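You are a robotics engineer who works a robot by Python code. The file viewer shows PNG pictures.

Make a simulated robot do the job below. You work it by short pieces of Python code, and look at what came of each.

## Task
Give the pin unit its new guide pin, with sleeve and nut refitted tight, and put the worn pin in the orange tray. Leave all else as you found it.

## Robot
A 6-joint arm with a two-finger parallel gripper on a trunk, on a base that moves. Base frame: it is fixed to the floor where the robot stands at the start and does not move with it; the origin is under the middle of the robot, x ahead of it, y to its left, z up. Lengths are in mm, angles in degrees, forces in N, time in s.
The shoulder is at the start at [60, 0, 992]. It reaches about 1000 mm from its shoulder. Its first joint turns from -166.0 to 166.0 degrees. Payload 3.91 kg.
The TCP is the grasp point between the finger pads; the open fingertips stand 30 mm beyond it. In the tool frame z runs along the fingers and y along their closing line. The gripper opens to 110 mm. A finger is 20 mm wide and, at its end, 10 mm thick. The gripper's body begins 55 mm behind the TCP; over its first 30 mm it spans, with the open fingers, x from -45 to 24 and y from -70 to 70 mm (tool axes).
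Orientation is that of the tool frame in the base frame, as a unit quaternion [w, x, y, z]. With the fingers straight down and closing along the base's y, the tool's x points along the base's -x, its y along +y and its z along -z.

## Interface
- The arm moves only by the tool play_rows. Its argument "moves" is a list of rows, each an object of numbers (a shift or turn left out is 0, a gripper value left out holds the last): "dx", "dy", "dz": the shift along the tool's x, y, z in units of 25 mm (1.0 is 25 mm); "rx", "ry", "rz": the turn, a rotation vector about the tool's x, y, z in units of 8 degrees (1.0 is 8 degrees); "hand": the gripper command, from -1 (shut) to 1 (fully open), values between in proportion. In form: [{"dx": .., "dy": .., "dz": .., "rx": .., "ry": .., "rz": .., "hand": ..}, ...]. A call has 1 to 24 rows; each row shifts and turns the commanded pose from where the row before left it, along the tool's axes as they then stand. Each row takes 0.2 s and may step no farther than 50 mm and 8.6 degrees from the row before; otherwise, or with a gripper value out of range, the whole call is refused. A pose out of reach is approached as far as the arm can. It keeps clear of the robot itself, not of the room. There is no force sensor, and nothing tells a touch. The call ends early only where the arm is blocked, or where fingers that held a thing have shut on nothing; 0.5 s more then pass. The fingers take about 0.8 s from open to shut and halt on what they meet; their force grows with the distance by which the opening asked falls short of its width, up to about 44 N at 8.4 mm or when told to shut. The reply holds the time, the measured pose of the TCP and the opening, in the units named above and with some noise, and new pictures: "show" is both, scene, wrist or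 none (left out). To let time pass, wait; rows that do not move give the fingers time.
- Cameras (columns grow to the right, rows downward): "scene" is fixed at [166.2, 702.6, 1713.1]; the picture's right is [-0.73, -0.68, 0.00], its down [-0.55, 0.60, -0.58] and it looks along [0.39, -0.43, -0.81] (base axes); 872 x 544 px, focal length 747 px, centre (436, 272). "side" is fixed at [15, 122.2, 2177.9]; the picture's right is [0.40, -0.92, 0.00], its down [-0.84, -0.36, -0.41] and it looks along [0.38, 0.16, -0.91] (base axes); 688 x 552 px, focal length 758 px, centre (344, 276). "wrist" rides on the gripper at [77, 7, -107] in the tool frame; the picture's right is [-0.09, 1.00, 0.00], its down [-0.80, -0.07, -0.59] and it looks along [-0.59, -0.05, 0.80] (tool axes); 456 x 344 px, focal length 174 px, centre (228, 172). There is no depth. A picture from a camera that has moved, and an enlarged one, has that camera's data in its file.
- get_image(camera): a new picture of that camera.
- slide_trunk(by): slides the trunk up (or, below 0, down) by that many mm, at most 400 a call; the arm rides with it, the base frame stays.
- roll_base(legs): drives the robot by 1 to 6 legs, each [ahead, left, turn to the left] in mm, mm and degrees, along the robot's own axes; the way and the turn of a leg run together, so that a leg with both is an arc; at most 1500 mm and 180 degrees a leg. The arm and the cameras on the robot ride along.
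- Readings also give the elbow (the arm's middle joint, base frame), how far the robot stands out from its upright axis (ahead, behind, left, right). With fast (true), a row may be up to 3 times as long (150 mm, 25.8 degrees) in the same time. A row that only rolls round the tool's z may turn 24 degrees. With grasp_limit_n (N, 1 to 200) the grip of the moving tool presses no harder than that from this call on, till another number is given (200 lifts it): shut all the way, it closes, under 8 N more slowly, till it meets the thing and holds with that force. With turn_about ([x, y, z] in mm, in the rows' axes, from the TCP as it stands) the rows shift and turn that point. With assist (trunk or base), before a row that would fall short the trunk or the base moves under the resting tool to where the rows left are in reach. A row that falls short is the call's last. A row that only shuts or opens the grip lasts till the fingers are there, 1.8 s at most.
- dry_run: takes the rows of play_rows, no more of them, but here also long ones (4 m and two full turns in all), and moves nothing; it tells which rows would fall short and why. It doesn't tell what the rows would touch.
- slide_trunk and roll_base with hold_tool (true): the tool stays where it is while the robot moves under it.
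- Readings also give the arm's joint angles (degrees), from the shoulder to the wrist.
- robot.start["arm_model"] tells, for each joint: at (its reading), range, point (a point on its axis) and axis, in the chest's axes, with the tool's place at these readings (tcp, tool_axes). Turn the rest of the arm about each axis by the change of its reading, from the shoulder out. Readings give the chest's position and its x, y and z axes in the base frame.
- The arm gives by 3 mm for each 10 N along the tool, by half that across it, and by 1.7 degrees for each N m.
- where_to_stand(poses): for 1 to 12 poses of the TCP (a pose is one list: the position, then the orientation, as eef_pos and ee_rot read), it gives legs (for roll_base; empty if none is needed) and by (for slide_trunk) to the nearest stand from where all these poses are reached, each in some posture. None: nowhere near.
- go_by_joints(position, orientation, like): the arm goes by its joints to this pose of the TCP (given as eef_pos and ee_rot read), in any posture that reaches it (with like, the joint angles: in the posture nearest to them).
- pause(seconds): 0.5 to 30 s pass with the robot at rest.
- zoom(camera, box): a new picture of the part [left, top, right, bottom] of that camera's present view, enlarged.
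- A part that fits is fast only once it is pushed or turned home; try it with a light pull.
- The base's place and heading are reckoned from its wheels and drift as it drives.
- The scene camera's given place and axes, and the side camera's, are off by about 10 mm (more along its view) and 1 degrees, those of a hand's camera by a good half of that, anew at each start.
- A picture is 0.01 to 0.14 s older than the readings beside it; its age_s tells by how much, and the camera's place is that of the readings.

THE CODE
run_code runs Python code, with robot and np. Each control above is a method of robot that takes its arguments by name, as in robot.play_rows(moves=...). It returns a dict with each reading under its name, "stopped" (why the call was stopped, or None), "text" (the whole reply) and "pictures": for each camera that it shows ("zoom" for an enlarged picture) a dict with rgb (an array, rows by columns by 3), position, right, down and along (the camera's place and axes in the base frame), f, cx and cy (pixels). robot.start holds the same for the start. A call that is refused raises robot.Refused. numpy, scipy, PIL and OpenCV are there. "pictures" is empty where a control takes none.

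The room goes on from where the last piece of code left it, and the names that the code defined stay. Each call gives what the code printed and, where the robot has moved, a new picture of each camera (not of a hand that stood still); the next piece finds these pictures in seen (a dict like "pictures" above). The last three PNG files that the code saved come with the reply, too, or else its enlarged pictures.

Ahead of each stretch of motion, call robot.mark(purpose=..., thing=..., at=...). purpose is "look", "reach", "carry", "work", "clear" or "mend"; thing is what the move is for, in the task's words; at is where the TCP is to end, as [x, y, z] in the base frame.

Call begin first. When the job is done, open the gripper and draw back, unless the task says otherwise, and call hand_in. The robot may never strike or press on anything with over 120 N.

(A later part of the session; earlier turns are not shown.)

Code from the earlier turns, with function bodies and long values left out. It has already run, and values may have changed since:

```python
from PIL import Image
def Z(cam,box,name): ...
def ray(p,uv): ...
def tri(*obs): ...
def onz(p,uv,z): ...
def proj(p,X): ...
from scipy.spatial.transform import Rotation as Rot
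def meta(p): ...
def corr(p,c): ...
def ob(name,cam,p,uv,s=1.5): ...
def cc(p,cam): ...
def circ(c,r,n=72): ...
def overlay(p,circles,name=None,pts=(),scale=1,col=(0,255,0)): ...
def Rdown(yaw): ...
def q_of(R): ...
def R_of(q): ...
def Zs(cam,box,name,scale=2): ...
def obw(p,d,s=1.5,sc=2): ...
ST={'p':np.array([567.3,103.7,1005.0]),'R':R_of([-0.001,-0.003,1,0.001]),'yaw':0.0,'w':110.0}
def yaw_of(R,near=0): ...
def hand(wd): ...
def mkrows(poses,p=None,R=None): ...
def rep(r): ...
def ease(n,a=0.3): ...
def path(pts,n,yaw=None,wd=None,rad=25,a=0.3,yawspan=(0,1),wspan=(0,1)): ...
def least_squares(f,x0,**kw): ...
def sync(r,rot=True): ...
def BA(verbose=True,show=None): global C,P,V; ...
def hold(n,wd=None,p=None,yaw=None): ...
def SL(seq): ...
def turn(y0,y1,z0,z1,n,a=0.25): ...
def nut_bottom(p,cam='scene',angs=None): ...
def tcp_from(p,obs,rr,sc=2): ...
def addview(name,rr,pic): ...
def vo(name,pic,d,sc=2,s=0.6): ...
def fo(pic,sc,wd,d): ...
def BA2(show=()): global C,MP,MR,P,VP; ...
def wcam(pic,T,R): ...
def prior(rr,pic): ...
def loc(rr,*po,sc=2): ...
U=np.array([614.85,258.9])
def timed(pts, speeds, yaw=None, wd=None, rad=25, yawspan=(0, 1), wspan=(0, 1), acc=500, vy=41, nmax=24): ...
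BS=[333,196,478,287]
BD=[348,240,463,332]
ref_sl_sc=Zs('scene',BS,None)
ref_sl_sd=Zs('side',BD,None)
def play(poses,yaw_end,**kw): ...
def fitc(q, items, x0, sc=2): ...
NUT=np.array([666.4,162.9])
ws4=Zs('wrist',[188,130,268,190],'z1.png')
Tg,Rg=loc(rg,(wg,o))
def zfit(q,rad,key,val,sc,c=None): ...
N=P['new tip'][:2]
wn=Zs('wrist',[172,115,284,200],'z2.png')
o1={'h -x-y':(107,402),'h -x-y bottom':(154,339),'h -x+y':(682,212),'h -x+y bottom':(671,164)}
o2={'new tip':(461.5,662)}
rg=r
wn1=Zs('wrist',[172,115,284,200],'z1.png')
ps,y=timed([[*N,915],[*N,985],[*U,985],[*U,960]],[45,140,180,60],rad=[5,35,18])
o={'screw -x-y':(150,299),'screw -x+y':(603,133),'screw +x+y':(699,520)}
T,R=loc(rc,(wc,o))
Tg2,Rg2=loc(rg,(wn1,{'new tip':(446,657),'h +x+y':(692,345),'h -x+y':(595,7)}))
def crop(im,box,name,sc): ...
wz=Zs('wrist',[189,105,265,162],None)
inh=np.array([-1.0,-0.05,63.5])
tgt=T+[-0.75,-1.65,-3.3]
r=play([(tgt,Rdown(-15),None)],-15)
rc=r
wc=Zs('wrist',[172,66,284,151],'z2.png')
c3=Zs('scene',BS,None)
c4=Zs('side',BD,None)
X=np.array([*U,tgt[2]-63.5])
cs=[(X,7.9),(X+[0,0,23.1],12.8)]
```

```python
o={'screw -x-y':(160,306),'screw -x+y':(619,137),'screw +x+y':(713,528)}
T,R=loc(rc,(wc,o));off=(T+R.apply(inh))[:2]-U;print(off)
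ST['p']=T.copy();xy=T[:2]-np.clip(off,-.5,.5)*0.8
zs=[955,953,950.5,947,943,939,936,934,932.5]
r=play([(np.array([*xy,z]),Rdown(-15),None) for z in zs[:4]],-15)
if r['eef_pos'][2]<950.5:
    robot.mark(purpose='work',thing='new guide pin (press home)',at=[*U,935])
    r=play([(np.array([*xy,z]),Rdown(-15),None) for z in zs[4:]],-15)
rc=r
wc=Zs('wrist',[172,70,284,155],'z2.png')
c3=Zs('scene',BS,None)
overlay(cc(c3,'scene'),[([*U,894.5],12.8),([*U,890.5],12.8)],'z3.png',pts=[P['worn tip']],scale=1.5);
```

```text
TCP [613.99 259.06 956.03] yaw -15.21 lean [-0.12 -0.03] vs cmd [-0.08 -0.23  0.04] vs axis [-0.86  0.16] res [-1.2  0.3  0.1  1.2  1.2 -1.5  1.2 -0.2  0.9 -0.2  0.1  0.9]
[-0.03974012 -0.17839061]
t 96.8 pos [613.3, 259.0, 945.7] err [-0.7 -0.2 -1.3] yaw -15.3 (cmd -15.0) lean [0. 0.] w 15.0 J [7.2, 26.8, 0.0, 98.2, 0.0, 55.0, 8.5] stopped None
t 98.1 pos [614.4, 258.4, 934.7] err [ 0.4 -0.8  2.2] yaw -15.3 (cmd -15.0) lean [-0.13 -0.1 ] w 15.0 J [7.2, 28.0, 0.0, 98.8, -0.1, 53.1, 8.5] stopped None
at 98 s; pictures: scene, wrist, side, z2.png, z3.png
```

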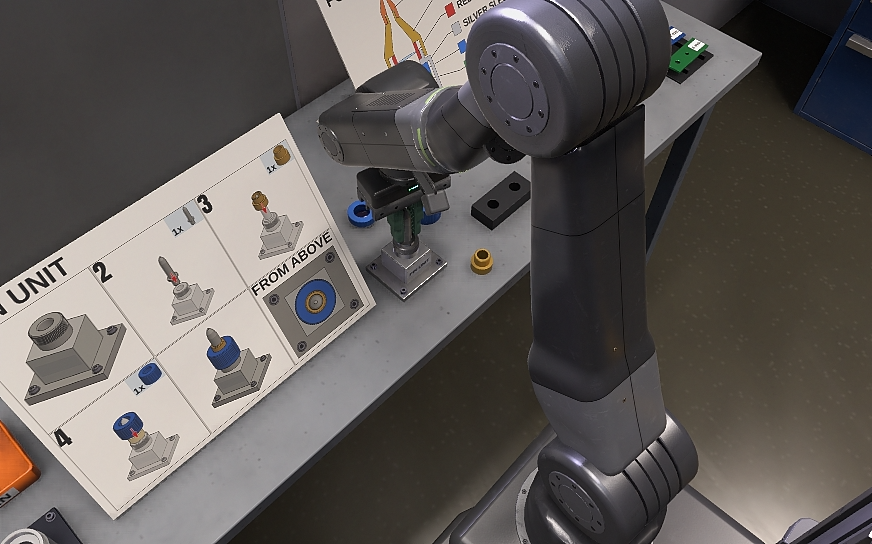

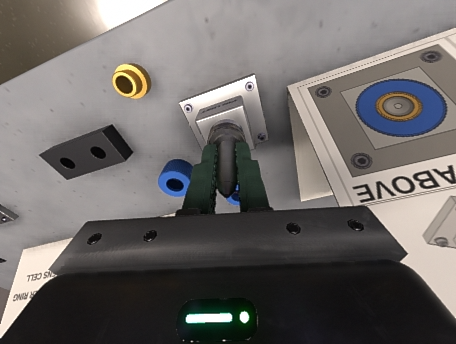

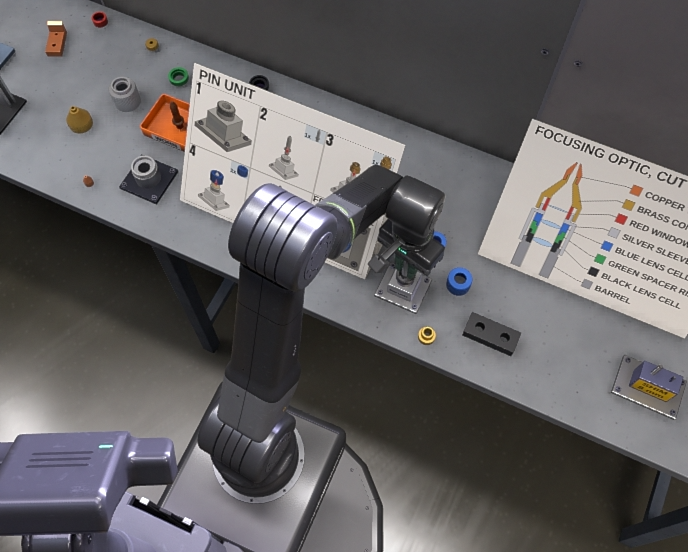

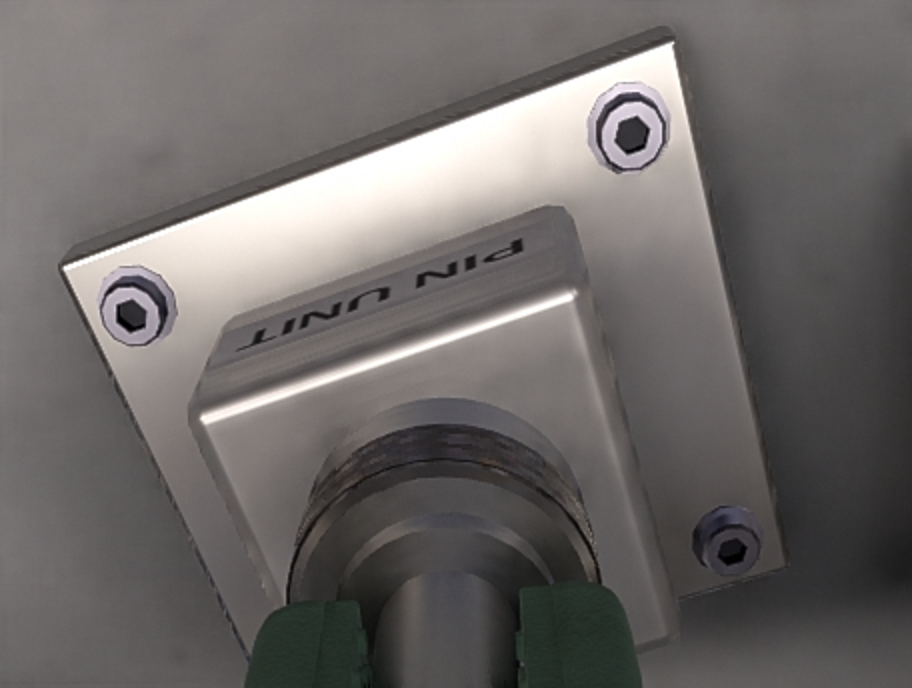

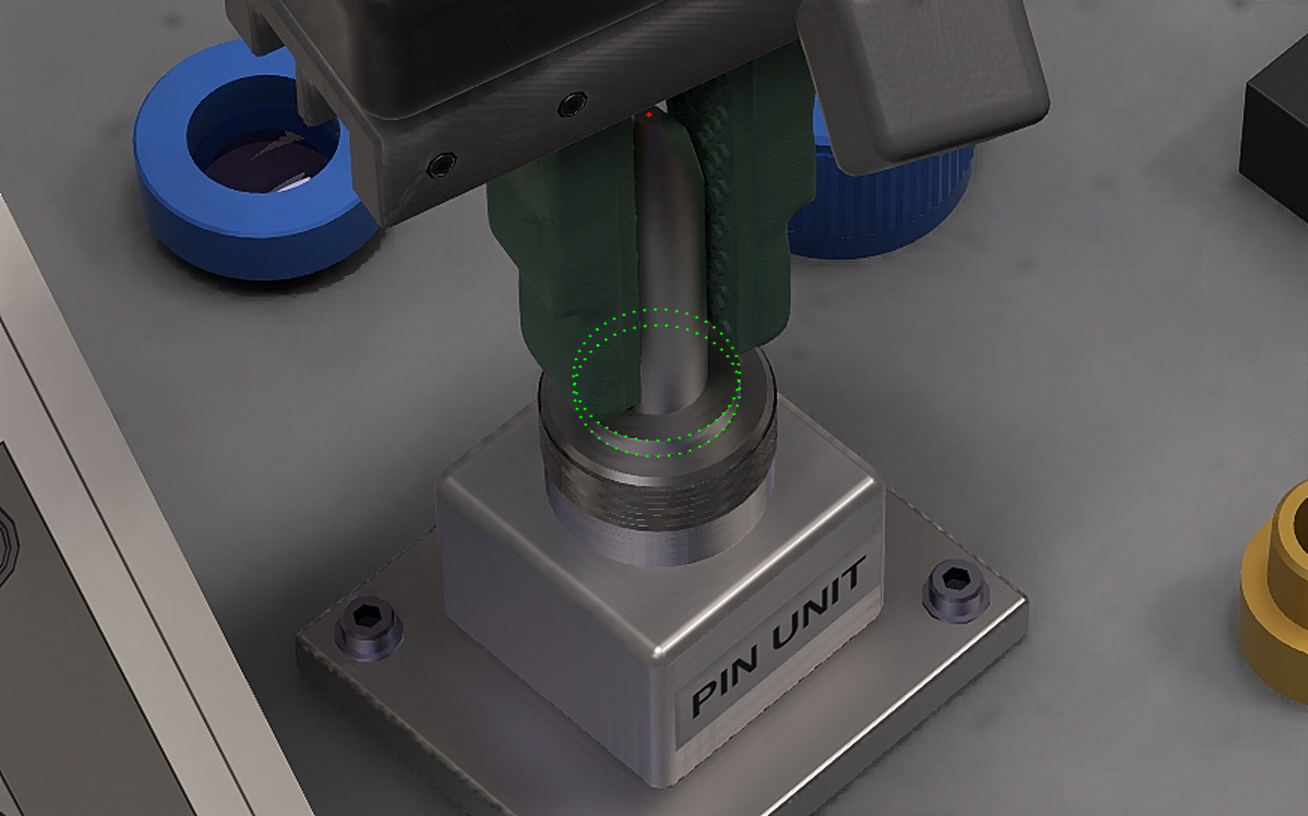

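```python
o={'screw -x-y':(130,316),'screw -x+y':(632,136),'screw +x+y':(732,551)}
T,R=loc(rc,(wc,o))
robot.mark(purpose='clear',thing='new guide pin',at=[*U,1000])
r=play(hold(1,48),-15)
SLV=np.array([538.45,179.8])
robot.mark(purpose='reach',thing='sleeve',at=[*SLV,853])
p0=ST['p'][:2]
ps,y=timed([[*p0,1008],[*SLV,1003],[*SLV,858]],[130,200,170],yaw=45,rad=[20,45],yawspan=(0.15,0.85))
r=play(ps,y);rc=r
ws=Zs('wrist',[188,126,268,186],'z1.png')
wc=Zs('wrist',[0,0,456,344],'z2.png')
c3=Zs('scene',BS,None)
overlay(cc(c3,'scene'),[([*U,894.5],12.8),([*U,890.5],12.8)],'z3.png',pts=[P['worn tip']],scale=1.5)
print(prior(r,wc)[0])
```

```text
TCP [614.02 259.54 934.45] yaw -15.18 lean [-0.04 -0.08] vs cmd [-0.01  0.33  1.95] vs axis [-0.83  0.64] res [ 0.3  0.5 -0.1 -0.2 -0.1 -0.4  0.5  0.5 -0.7 -0.1 -0.   0.7]
t 98.8 pos [614.1, 259.2, 933.4] err [ 0.1 -0.   0.9] yaw -15.3 (cmd -15.0) lean [-0.11  0.02] w 47.9 J [7.3, 28.1, 0.0, 98.9, 0.0, 53.1, 8.4] stopped None
rows 13 length 306
t 101.9 pos [536.0, 177.8, 855.9] err [-2.5 -2.  -2.1] yaw 44.7 (cmd 45.0) lean [-0.06 -0.15] w 47.9 J [21.0, 33.6, 0.0, 109.1, -0.2, 37.2, -65.2] stopped None
[536.14514251 179.2745413  856.8326662 ]
at 102 s; pictures: scene, wrist, side, z1.png, z2.png, z3.png
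```

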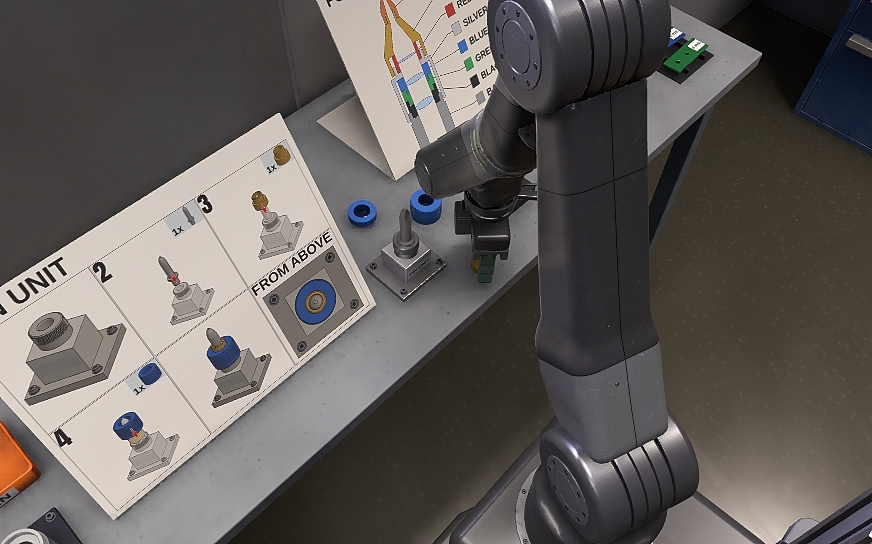

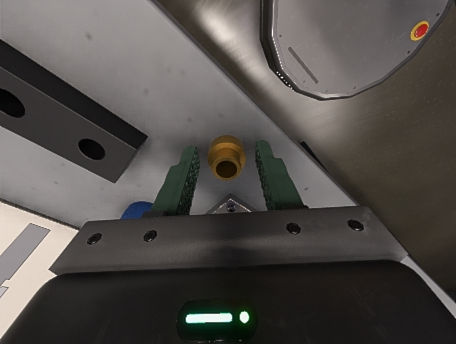

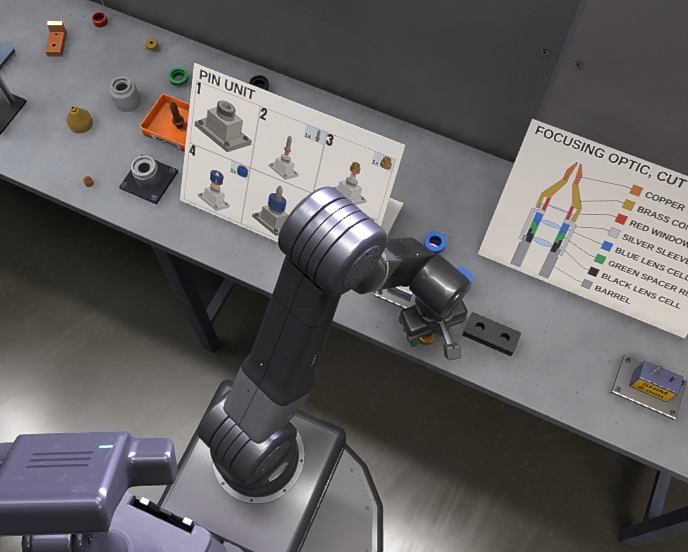

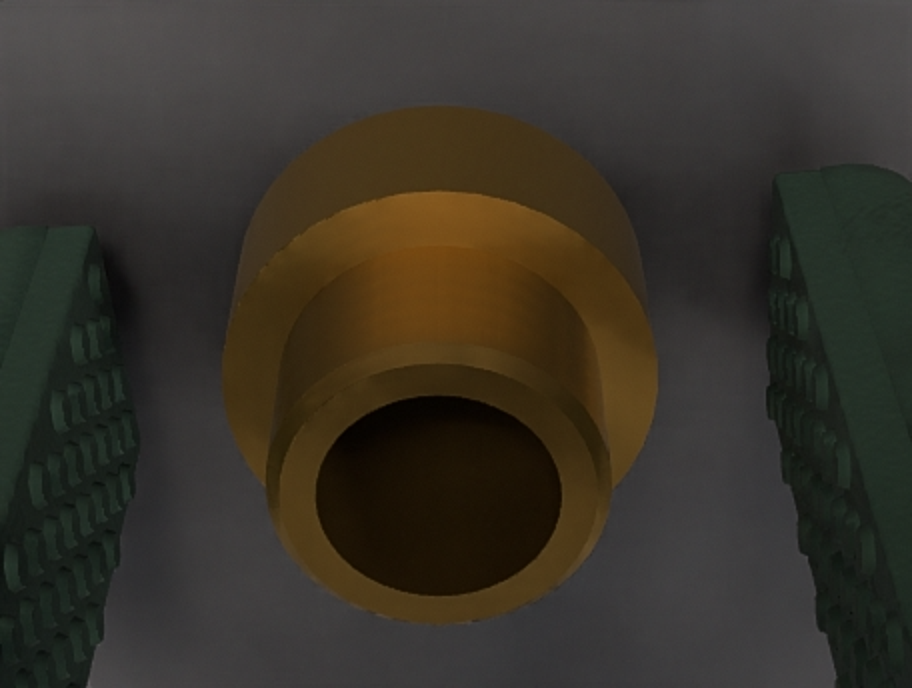

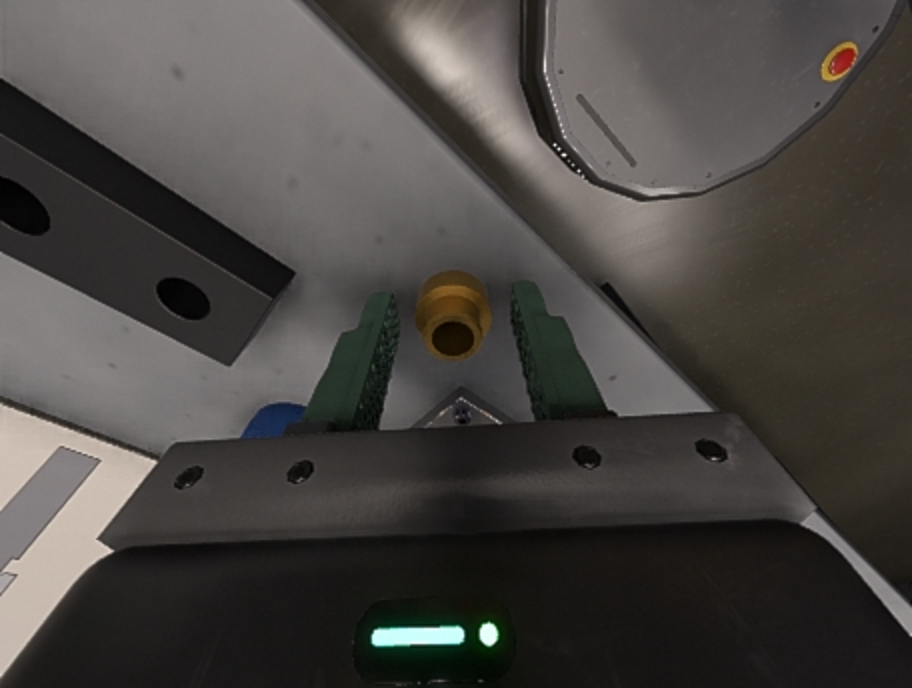

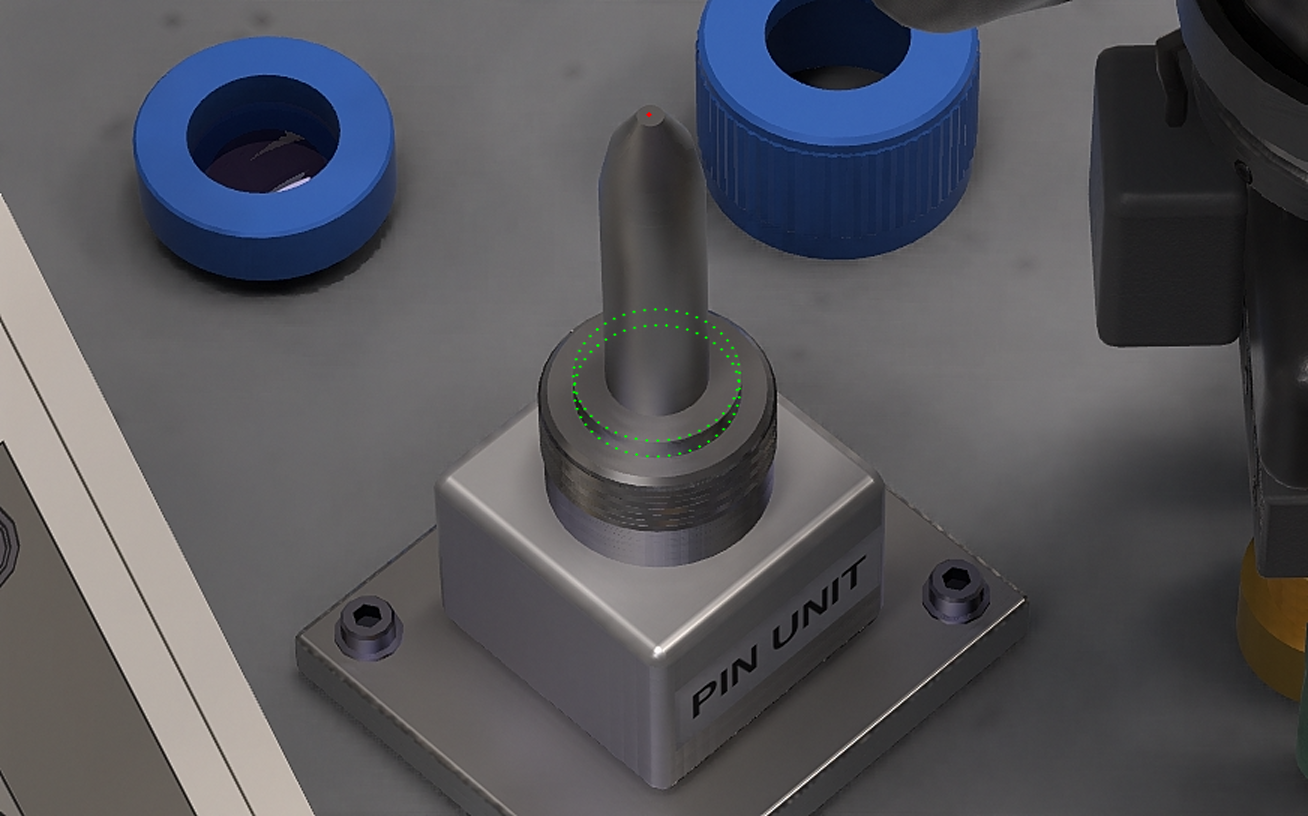

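```python
Z0=np.zeros(3)
for rh in (8.2,8.3,8.4,8.5): print(rh,fitc(wcam(ws4,Z0,Rdown(0)),[(0,rh,dict(l=311,r=570,t=363,b=572))],[0,0,-3]),fitc(wcam(ws4,Z0,Rdown(0)),[(0,16,dict(l=212,r=669,t=148))],[0,0,-17])[0])
x,e=fitc(wcam(ws,Z0,Rdown(44.8)),[(0,16,dict(l=222,r=658,t=191)),(14,8.3,dict(l=316,r=562,t=396,b=596))],[0,0,-22]);print(x,e)
T=np.array([538.44,179.3,834.7])-x;print(T)
ST['p']=T.copy();G=np.array([538.44,179.3,852.7])
r=play([(G,Rdown(45),None),(G,Rdown(45),0)],45,grasp_limit_n=25)
if r['grip_width']>33: r=play(hold(1,0),45)
robot.mark(purpose='carry',thing='sleeve',at=[*U,926])
ps,y=timed([[*G[:2],1014],[*U,1014],[*U,992]],[160,180,70],yaw=100,rad=[40,16],yawspan=(0.15,0.9))
r=play(ps,y);rc=r
ws=Zs('wrist',[188,126,268,186],'z1.png')
wc=Zs('wrist',[172,62,284,147],'z2.png')
c3=Zs('scene',[333,165,478,256],'z3.png',1.3)
```

```text
8.2 (array([-2.53,  0.18, -0.3 ]), array([-0.,  0.,  0., -0.])) [-1.170e+00  1.000e-02 -1.611e+01]
8.3 (array([-1.62,  0.1 , -1.53]), array([-0.,  0.,  0., -0.])) [-1.170e+00  1.000e-02 -1.611e+01]
8.4 (array([-0.72,  0.01, -2.77]), array([-0.,  0.,  0., -0.])) [-1.170e+00  1.000e-02 -1.611e+01]
8.5 (array([ 0.18, -0.07, -4.  ]), array([-0.,  0.,  0., -0.])) [-1.170e+00  1.000e-02 -1.611e+01]
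[  1.36   0.93 -21.98] [-0.6  0.3  0.   0.5 -0.2  0.4 -0.5]
[537.08 178.37 856.68]
t 103.4 pos [538.4, 179.3, 854.1] err [-0.   0.   1.4] yaw 44.7 (cmd 45.0) lean [-0.21 -0.09] w 30.6 J [20.8, 34.2, 0.0, 108.8, -0.2, 37.1, -65.0] stopped None
rows 11 length 274
t 106.0 pos [616.8, 256.7, 993.5] err [ 1.9 -2.2  1.5] yaw 99.5 (cmd 100.0) lean [-0.32 -0.03] w 30.6 J [7.4, 22.9, 0.0, 94.3, -0.1, 62.8, -106.6] stopped None
at 106 s; pictures: scene, wrist, side, z1.png, z2.png, z3.png
```

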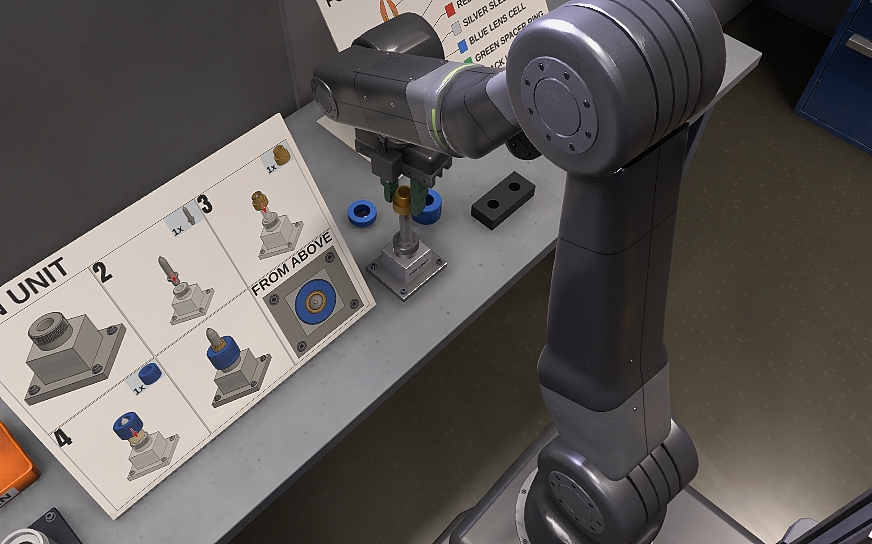

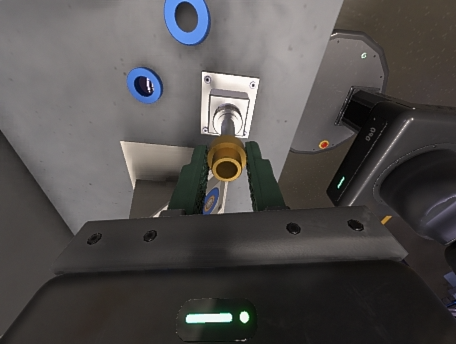

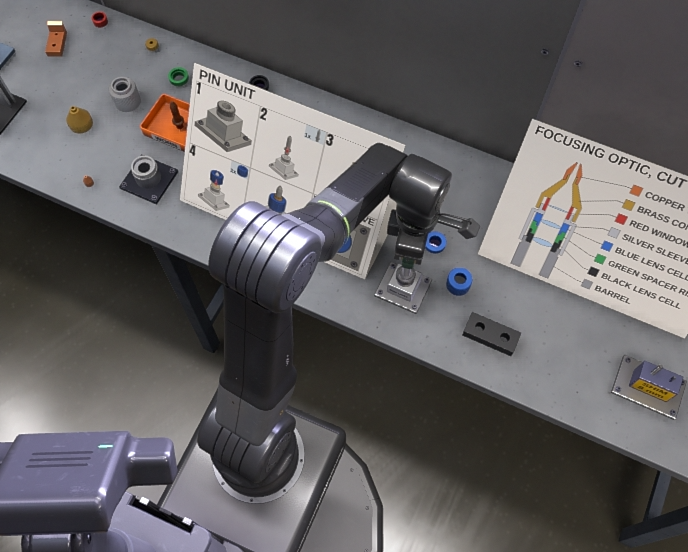

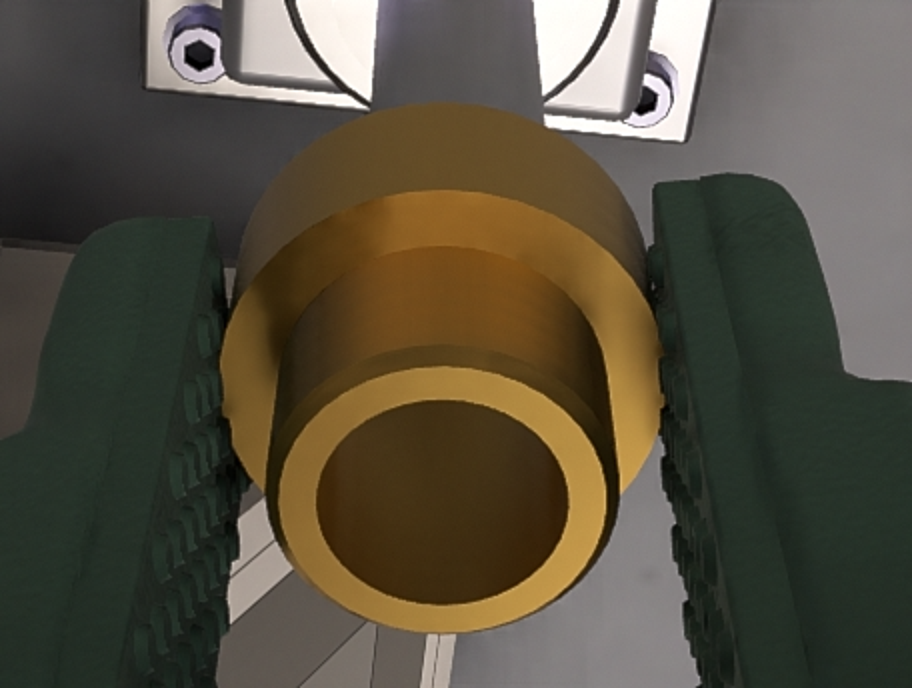

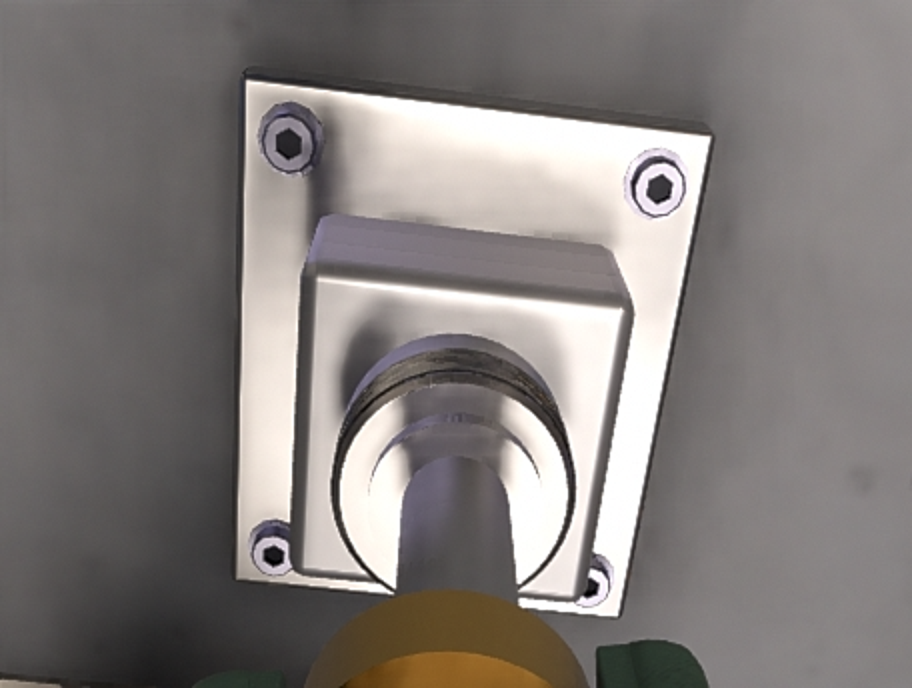

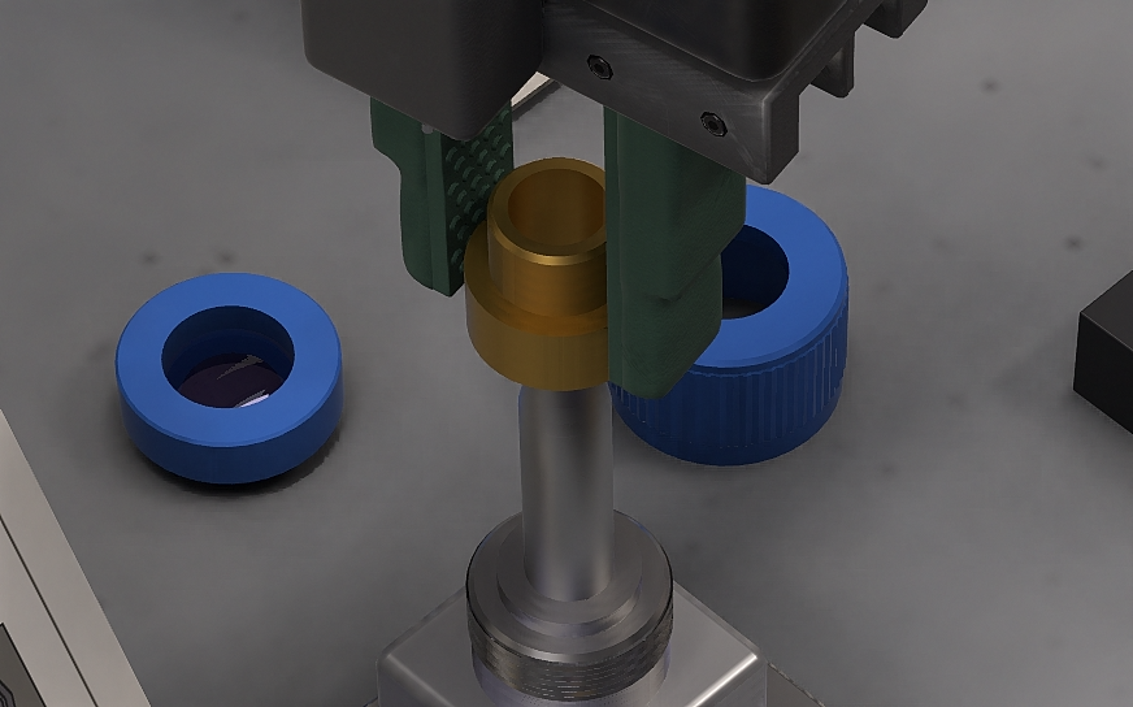

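```python
o={'screw +x-y':(288,144),'screw -x-y':(659,189),'screw +x+y':(272,555)}
T,R=loc(rc,(wc,o))
x,e=fitc(wcam(ws,T,R),[(0,16,dict(l=220,r=664,t=190)),(14,8.35,dict(l=317,r=568,t=400,b=604))],T+[0,0,-19]);print(x,e,x-T)
off=x[:2]-U;zseat=908.2+(T[2]-x[2]);print(off,zseat)
ST['p']=T.copy();xy=T[:2]-off
ST['R']=Rot.concatenate([R,ST['R']]).mean()
ps,y=timed([[*xy,988],[*xy,962]],[25,35],rad=1)
r=play(ps,y);rc=r
ws=Zs('wrist',[188,126,268,186],'z1.png')
wc=Zs('wrist',[172,66,284,151],'z2.png')
```

```text
TCP [616.09 257.17 993.61] yaw 99.74 lean [-0.2   0.02] vs cmd [ 1.24 -1.73  1.61] vs axis [ 1.24 -1.73] res [-0.3 -0.3 -1.  -0.7  1.7  1.1 -0.5 -0.4 -0.3  0.1 -0.   1.8]
[615.97 257.59 973.97] [-0.3  0.6  0.8 -0.4  0.2 -0.3 -0.5] [ -0.12016731   0.41930116 -19.63931102]
[ 1.12 -1.31] 927.8393110204863
rows 6 length 32
t 107.7 pos [614.5, 259.8, 961.7] err [-0.5  1.3 -0.3] yaw 99.5 (cmd 100.0) lean [-0.16 -0.01] w 30.6 J [7.0, 25.5, 0.0, 97.0, -0.1, 57.6, -106.1] stopped None
at 108 s; pictures: scene, wrist, side, z1.png, z2.png
```

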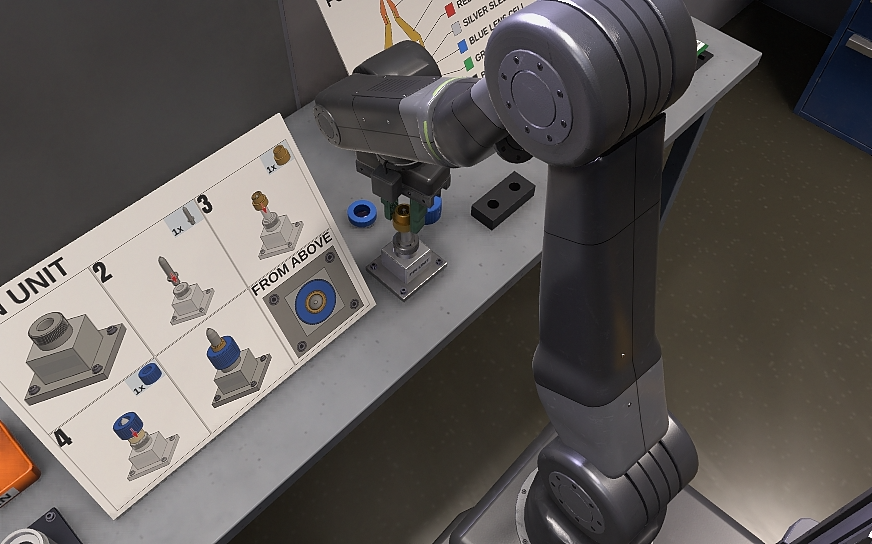

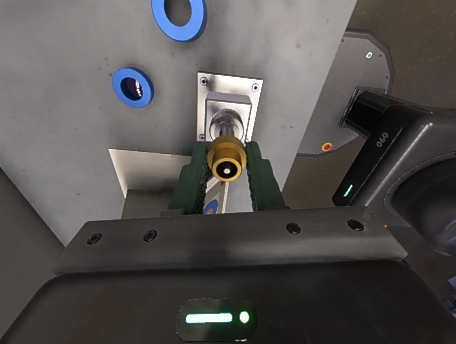

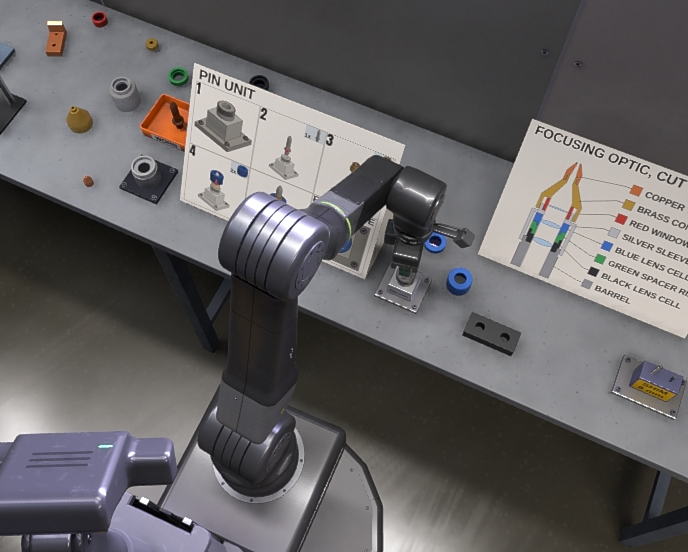

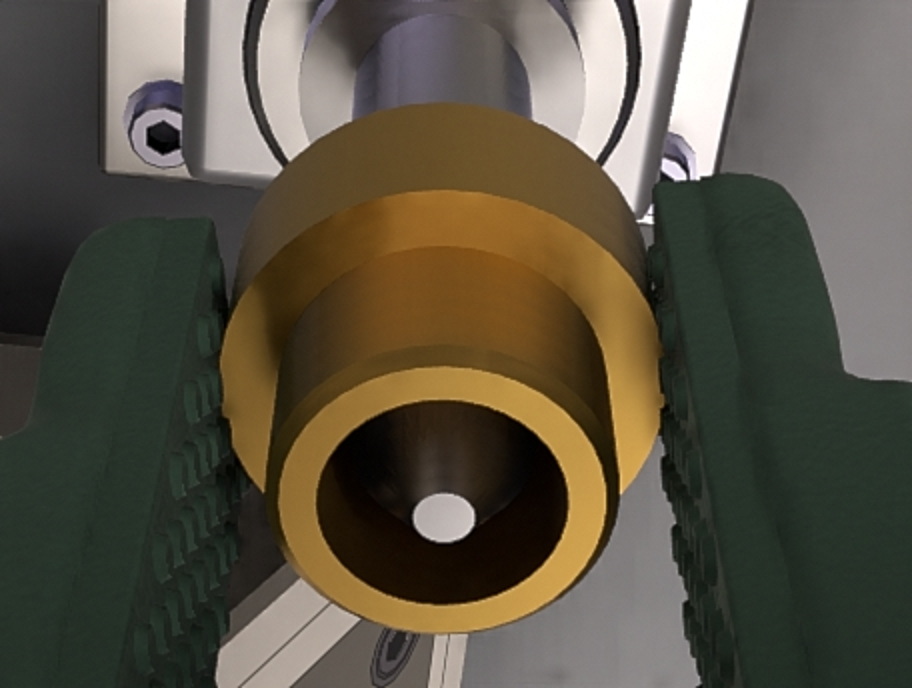

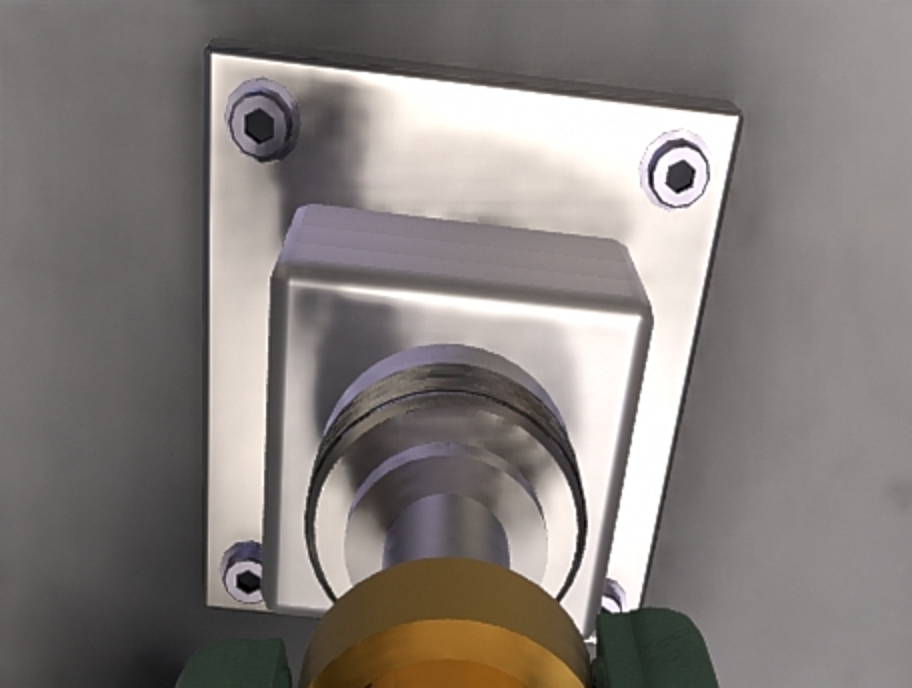

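```python
o={'screw +x-y':(259,126),'screw -x-y':(680,177),'screw +x+y':(247,582)}
T,R=loc(rc,(wc,o))
ST['p'][2]=T[2]
ps,y=timed([[*xy,935],[*xy,925.5]],[50,20],rad=1)
r=play(ps,y);rc=r
ws=Zs('wrist',[188,126,268,186],'z1.png')
wc=Zs('wrist',[172,70,284,155],'z2.png')
c3=Zs('scene',BS,None)
Image.fromarray(np.hstack([ref_sl_sc['rgb'][30:450,300:580],c3['rgb'][30:450,300:580]])).resize((1120,840),Image.BICUBIC).save('z3.png')
```

```text
TCP [614.58 260.18 961.09] yaw 99.73 lean [-0.11 -0.02] vs cmd [-0.39  1.7  -0.91] vs axis [-0.27  1.28] res [-0.2  0.1 -0.7 -0.6  1.1  0.4 -0.1 -0.6 -0.9 -0.1 -0.1  1.4]
rows 6 length 36
t 109.3 pos [613.7, 259.4, 927.4] err [-1.3  0.9  1.9] yaw 99.7 (cmd 100.0) lean [0.31 0.19] w 30.3 J [7.1, 28.6, 0.0, 99.3, 0.1, 51.7, -106.4] stopped None
at 109 s; pictures: scene, wrist, side, z1.png, z2.png, z3.png
```

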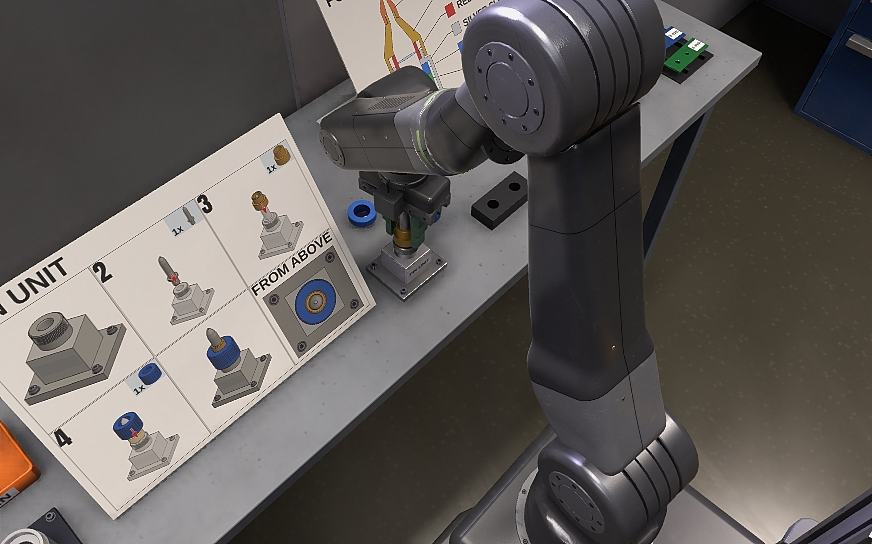

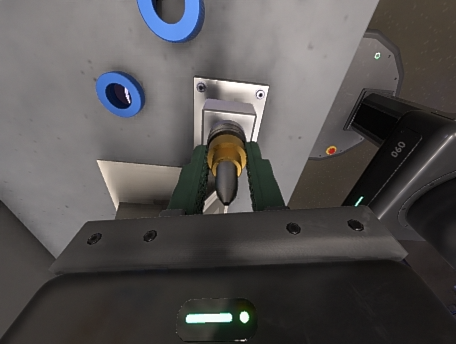

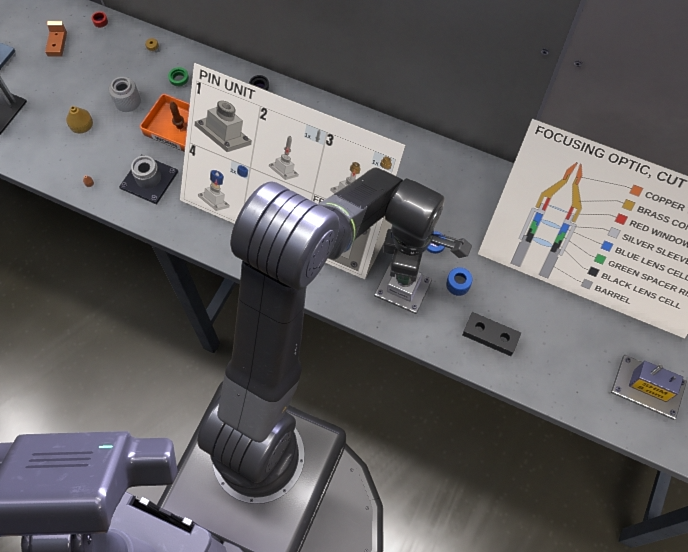

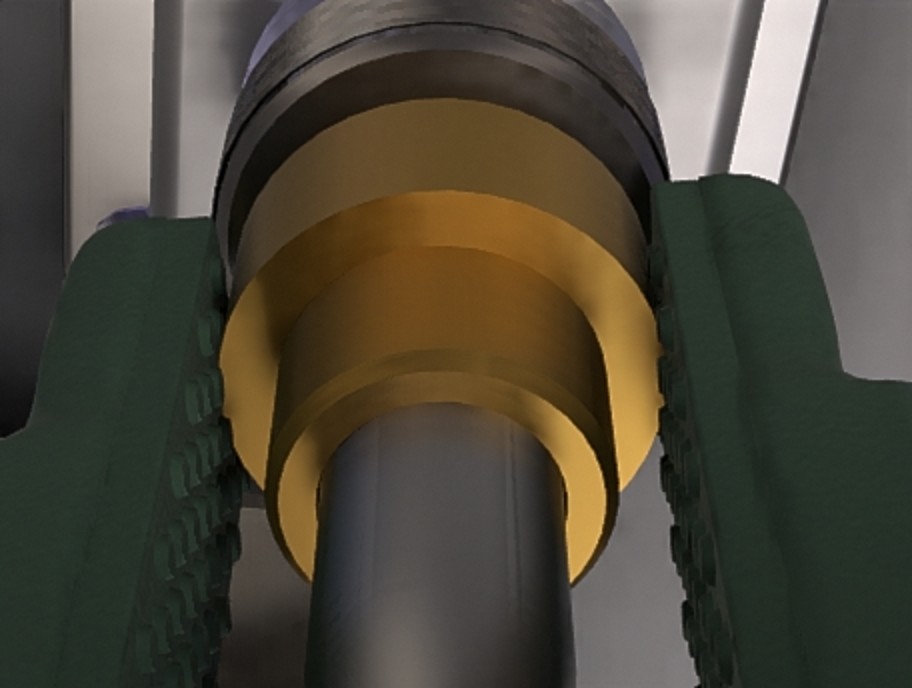

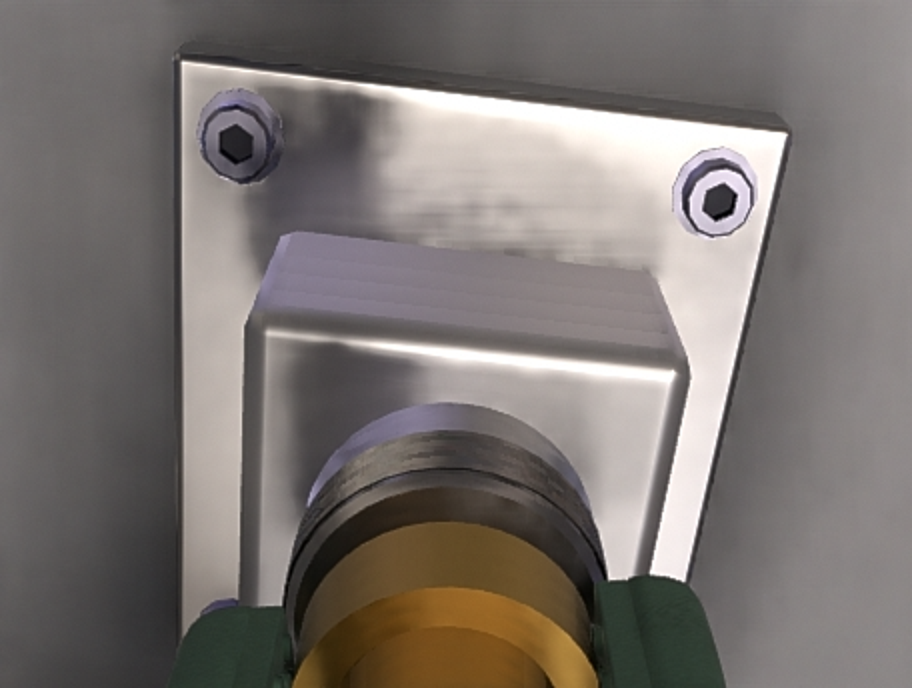

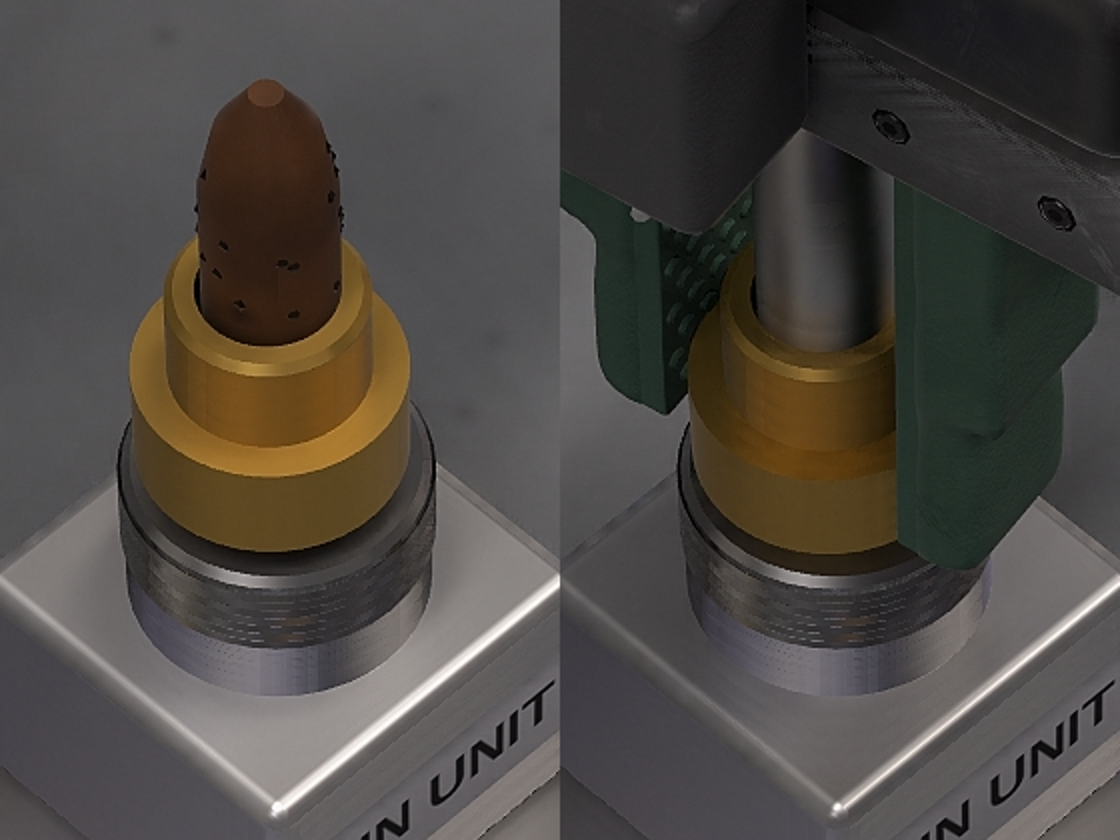

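```python
T,R=loc(rc,(wc,{'screw +x-y':(236,145),'screw -x-y':(719,202)}))
robot.mark(purpose='clear',thing='sleeve',at=[*U,1000])
r=play(hold(1,64),100)
wc=Zs('wrist',[172,70,284,155],None);T2,R2=prior(r,wc);print(T2)
ST['p'][:2]=(T[:2]+T2[:2])/2
robot.mark(purpose='reach',thing='nut',at=[*NUT,853])
p0=ST['p'][:2]
ps,y=timed([[*p0,1008],[*NUT,1003],[*NUT,858]],[130,200,170],yaw=146,rad=[20,45],yawspan=(0.12,0.62))
r=play(ps,y);rc=r
wn=Zs('wrist',[172,118,284,203],'z1.png')
c3=Zs('scene',BS,None);c4=Zs('side',BD,None)
Image.fromarray(np.hstack([ref_sl_sc['rgb'][30:450,300:580],c3['rgb'][30:450,300:580]])).resize((1120,840),Image.BICUBIC).save('z3.png')
Image.fromarray(np.hstack([ref_sl_sd['rgb'][60:360,230:470],c4['rgb'][60:360,230:470]])).resize((1200,750),Image.BICUBIC).save('z2.png')
print(prior(r,wn)[0])
```

```text
TCP [614.56 259.47 927.73] yaw 99.68 lean [0.35 0.14] vs cmd [-0.41  0.99  2.23] vs axis [-0.29  0.57] res [ 0.  -0.1 -0.2 -0.1  1.1 -1.1 -0.5 -0.2 -0.2  0. ]
t 110.1 pos [614.9, 259.3, 924.5] err [-0.1  0.8 -1. ] yaw 99.7 (cmd 100.0) lean [0.31 0.19] w 64.6 J [7.1, 28.8, 0.0, 99.4, 0.1, 51.5, -106.4] stopped None
[615.25274462 260.16281719 925.80973522]
rows 13 length 313
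t 113.2 pos [668.1, 161.9, 857.4] err [ 1.7 -1.  -0.6] yaw 145.6 (cmd 146.0) lean [0.18 0.19] w 64.6 J [17.7, 43.8, 0.0, 87.3, 0.3, 48.8, -163.3] stopped None
[667.67727005 162.62137446 857.51936362]
at 113 s; pictures: scene, wrist, side, z1.png, z3.png, z2.png
```

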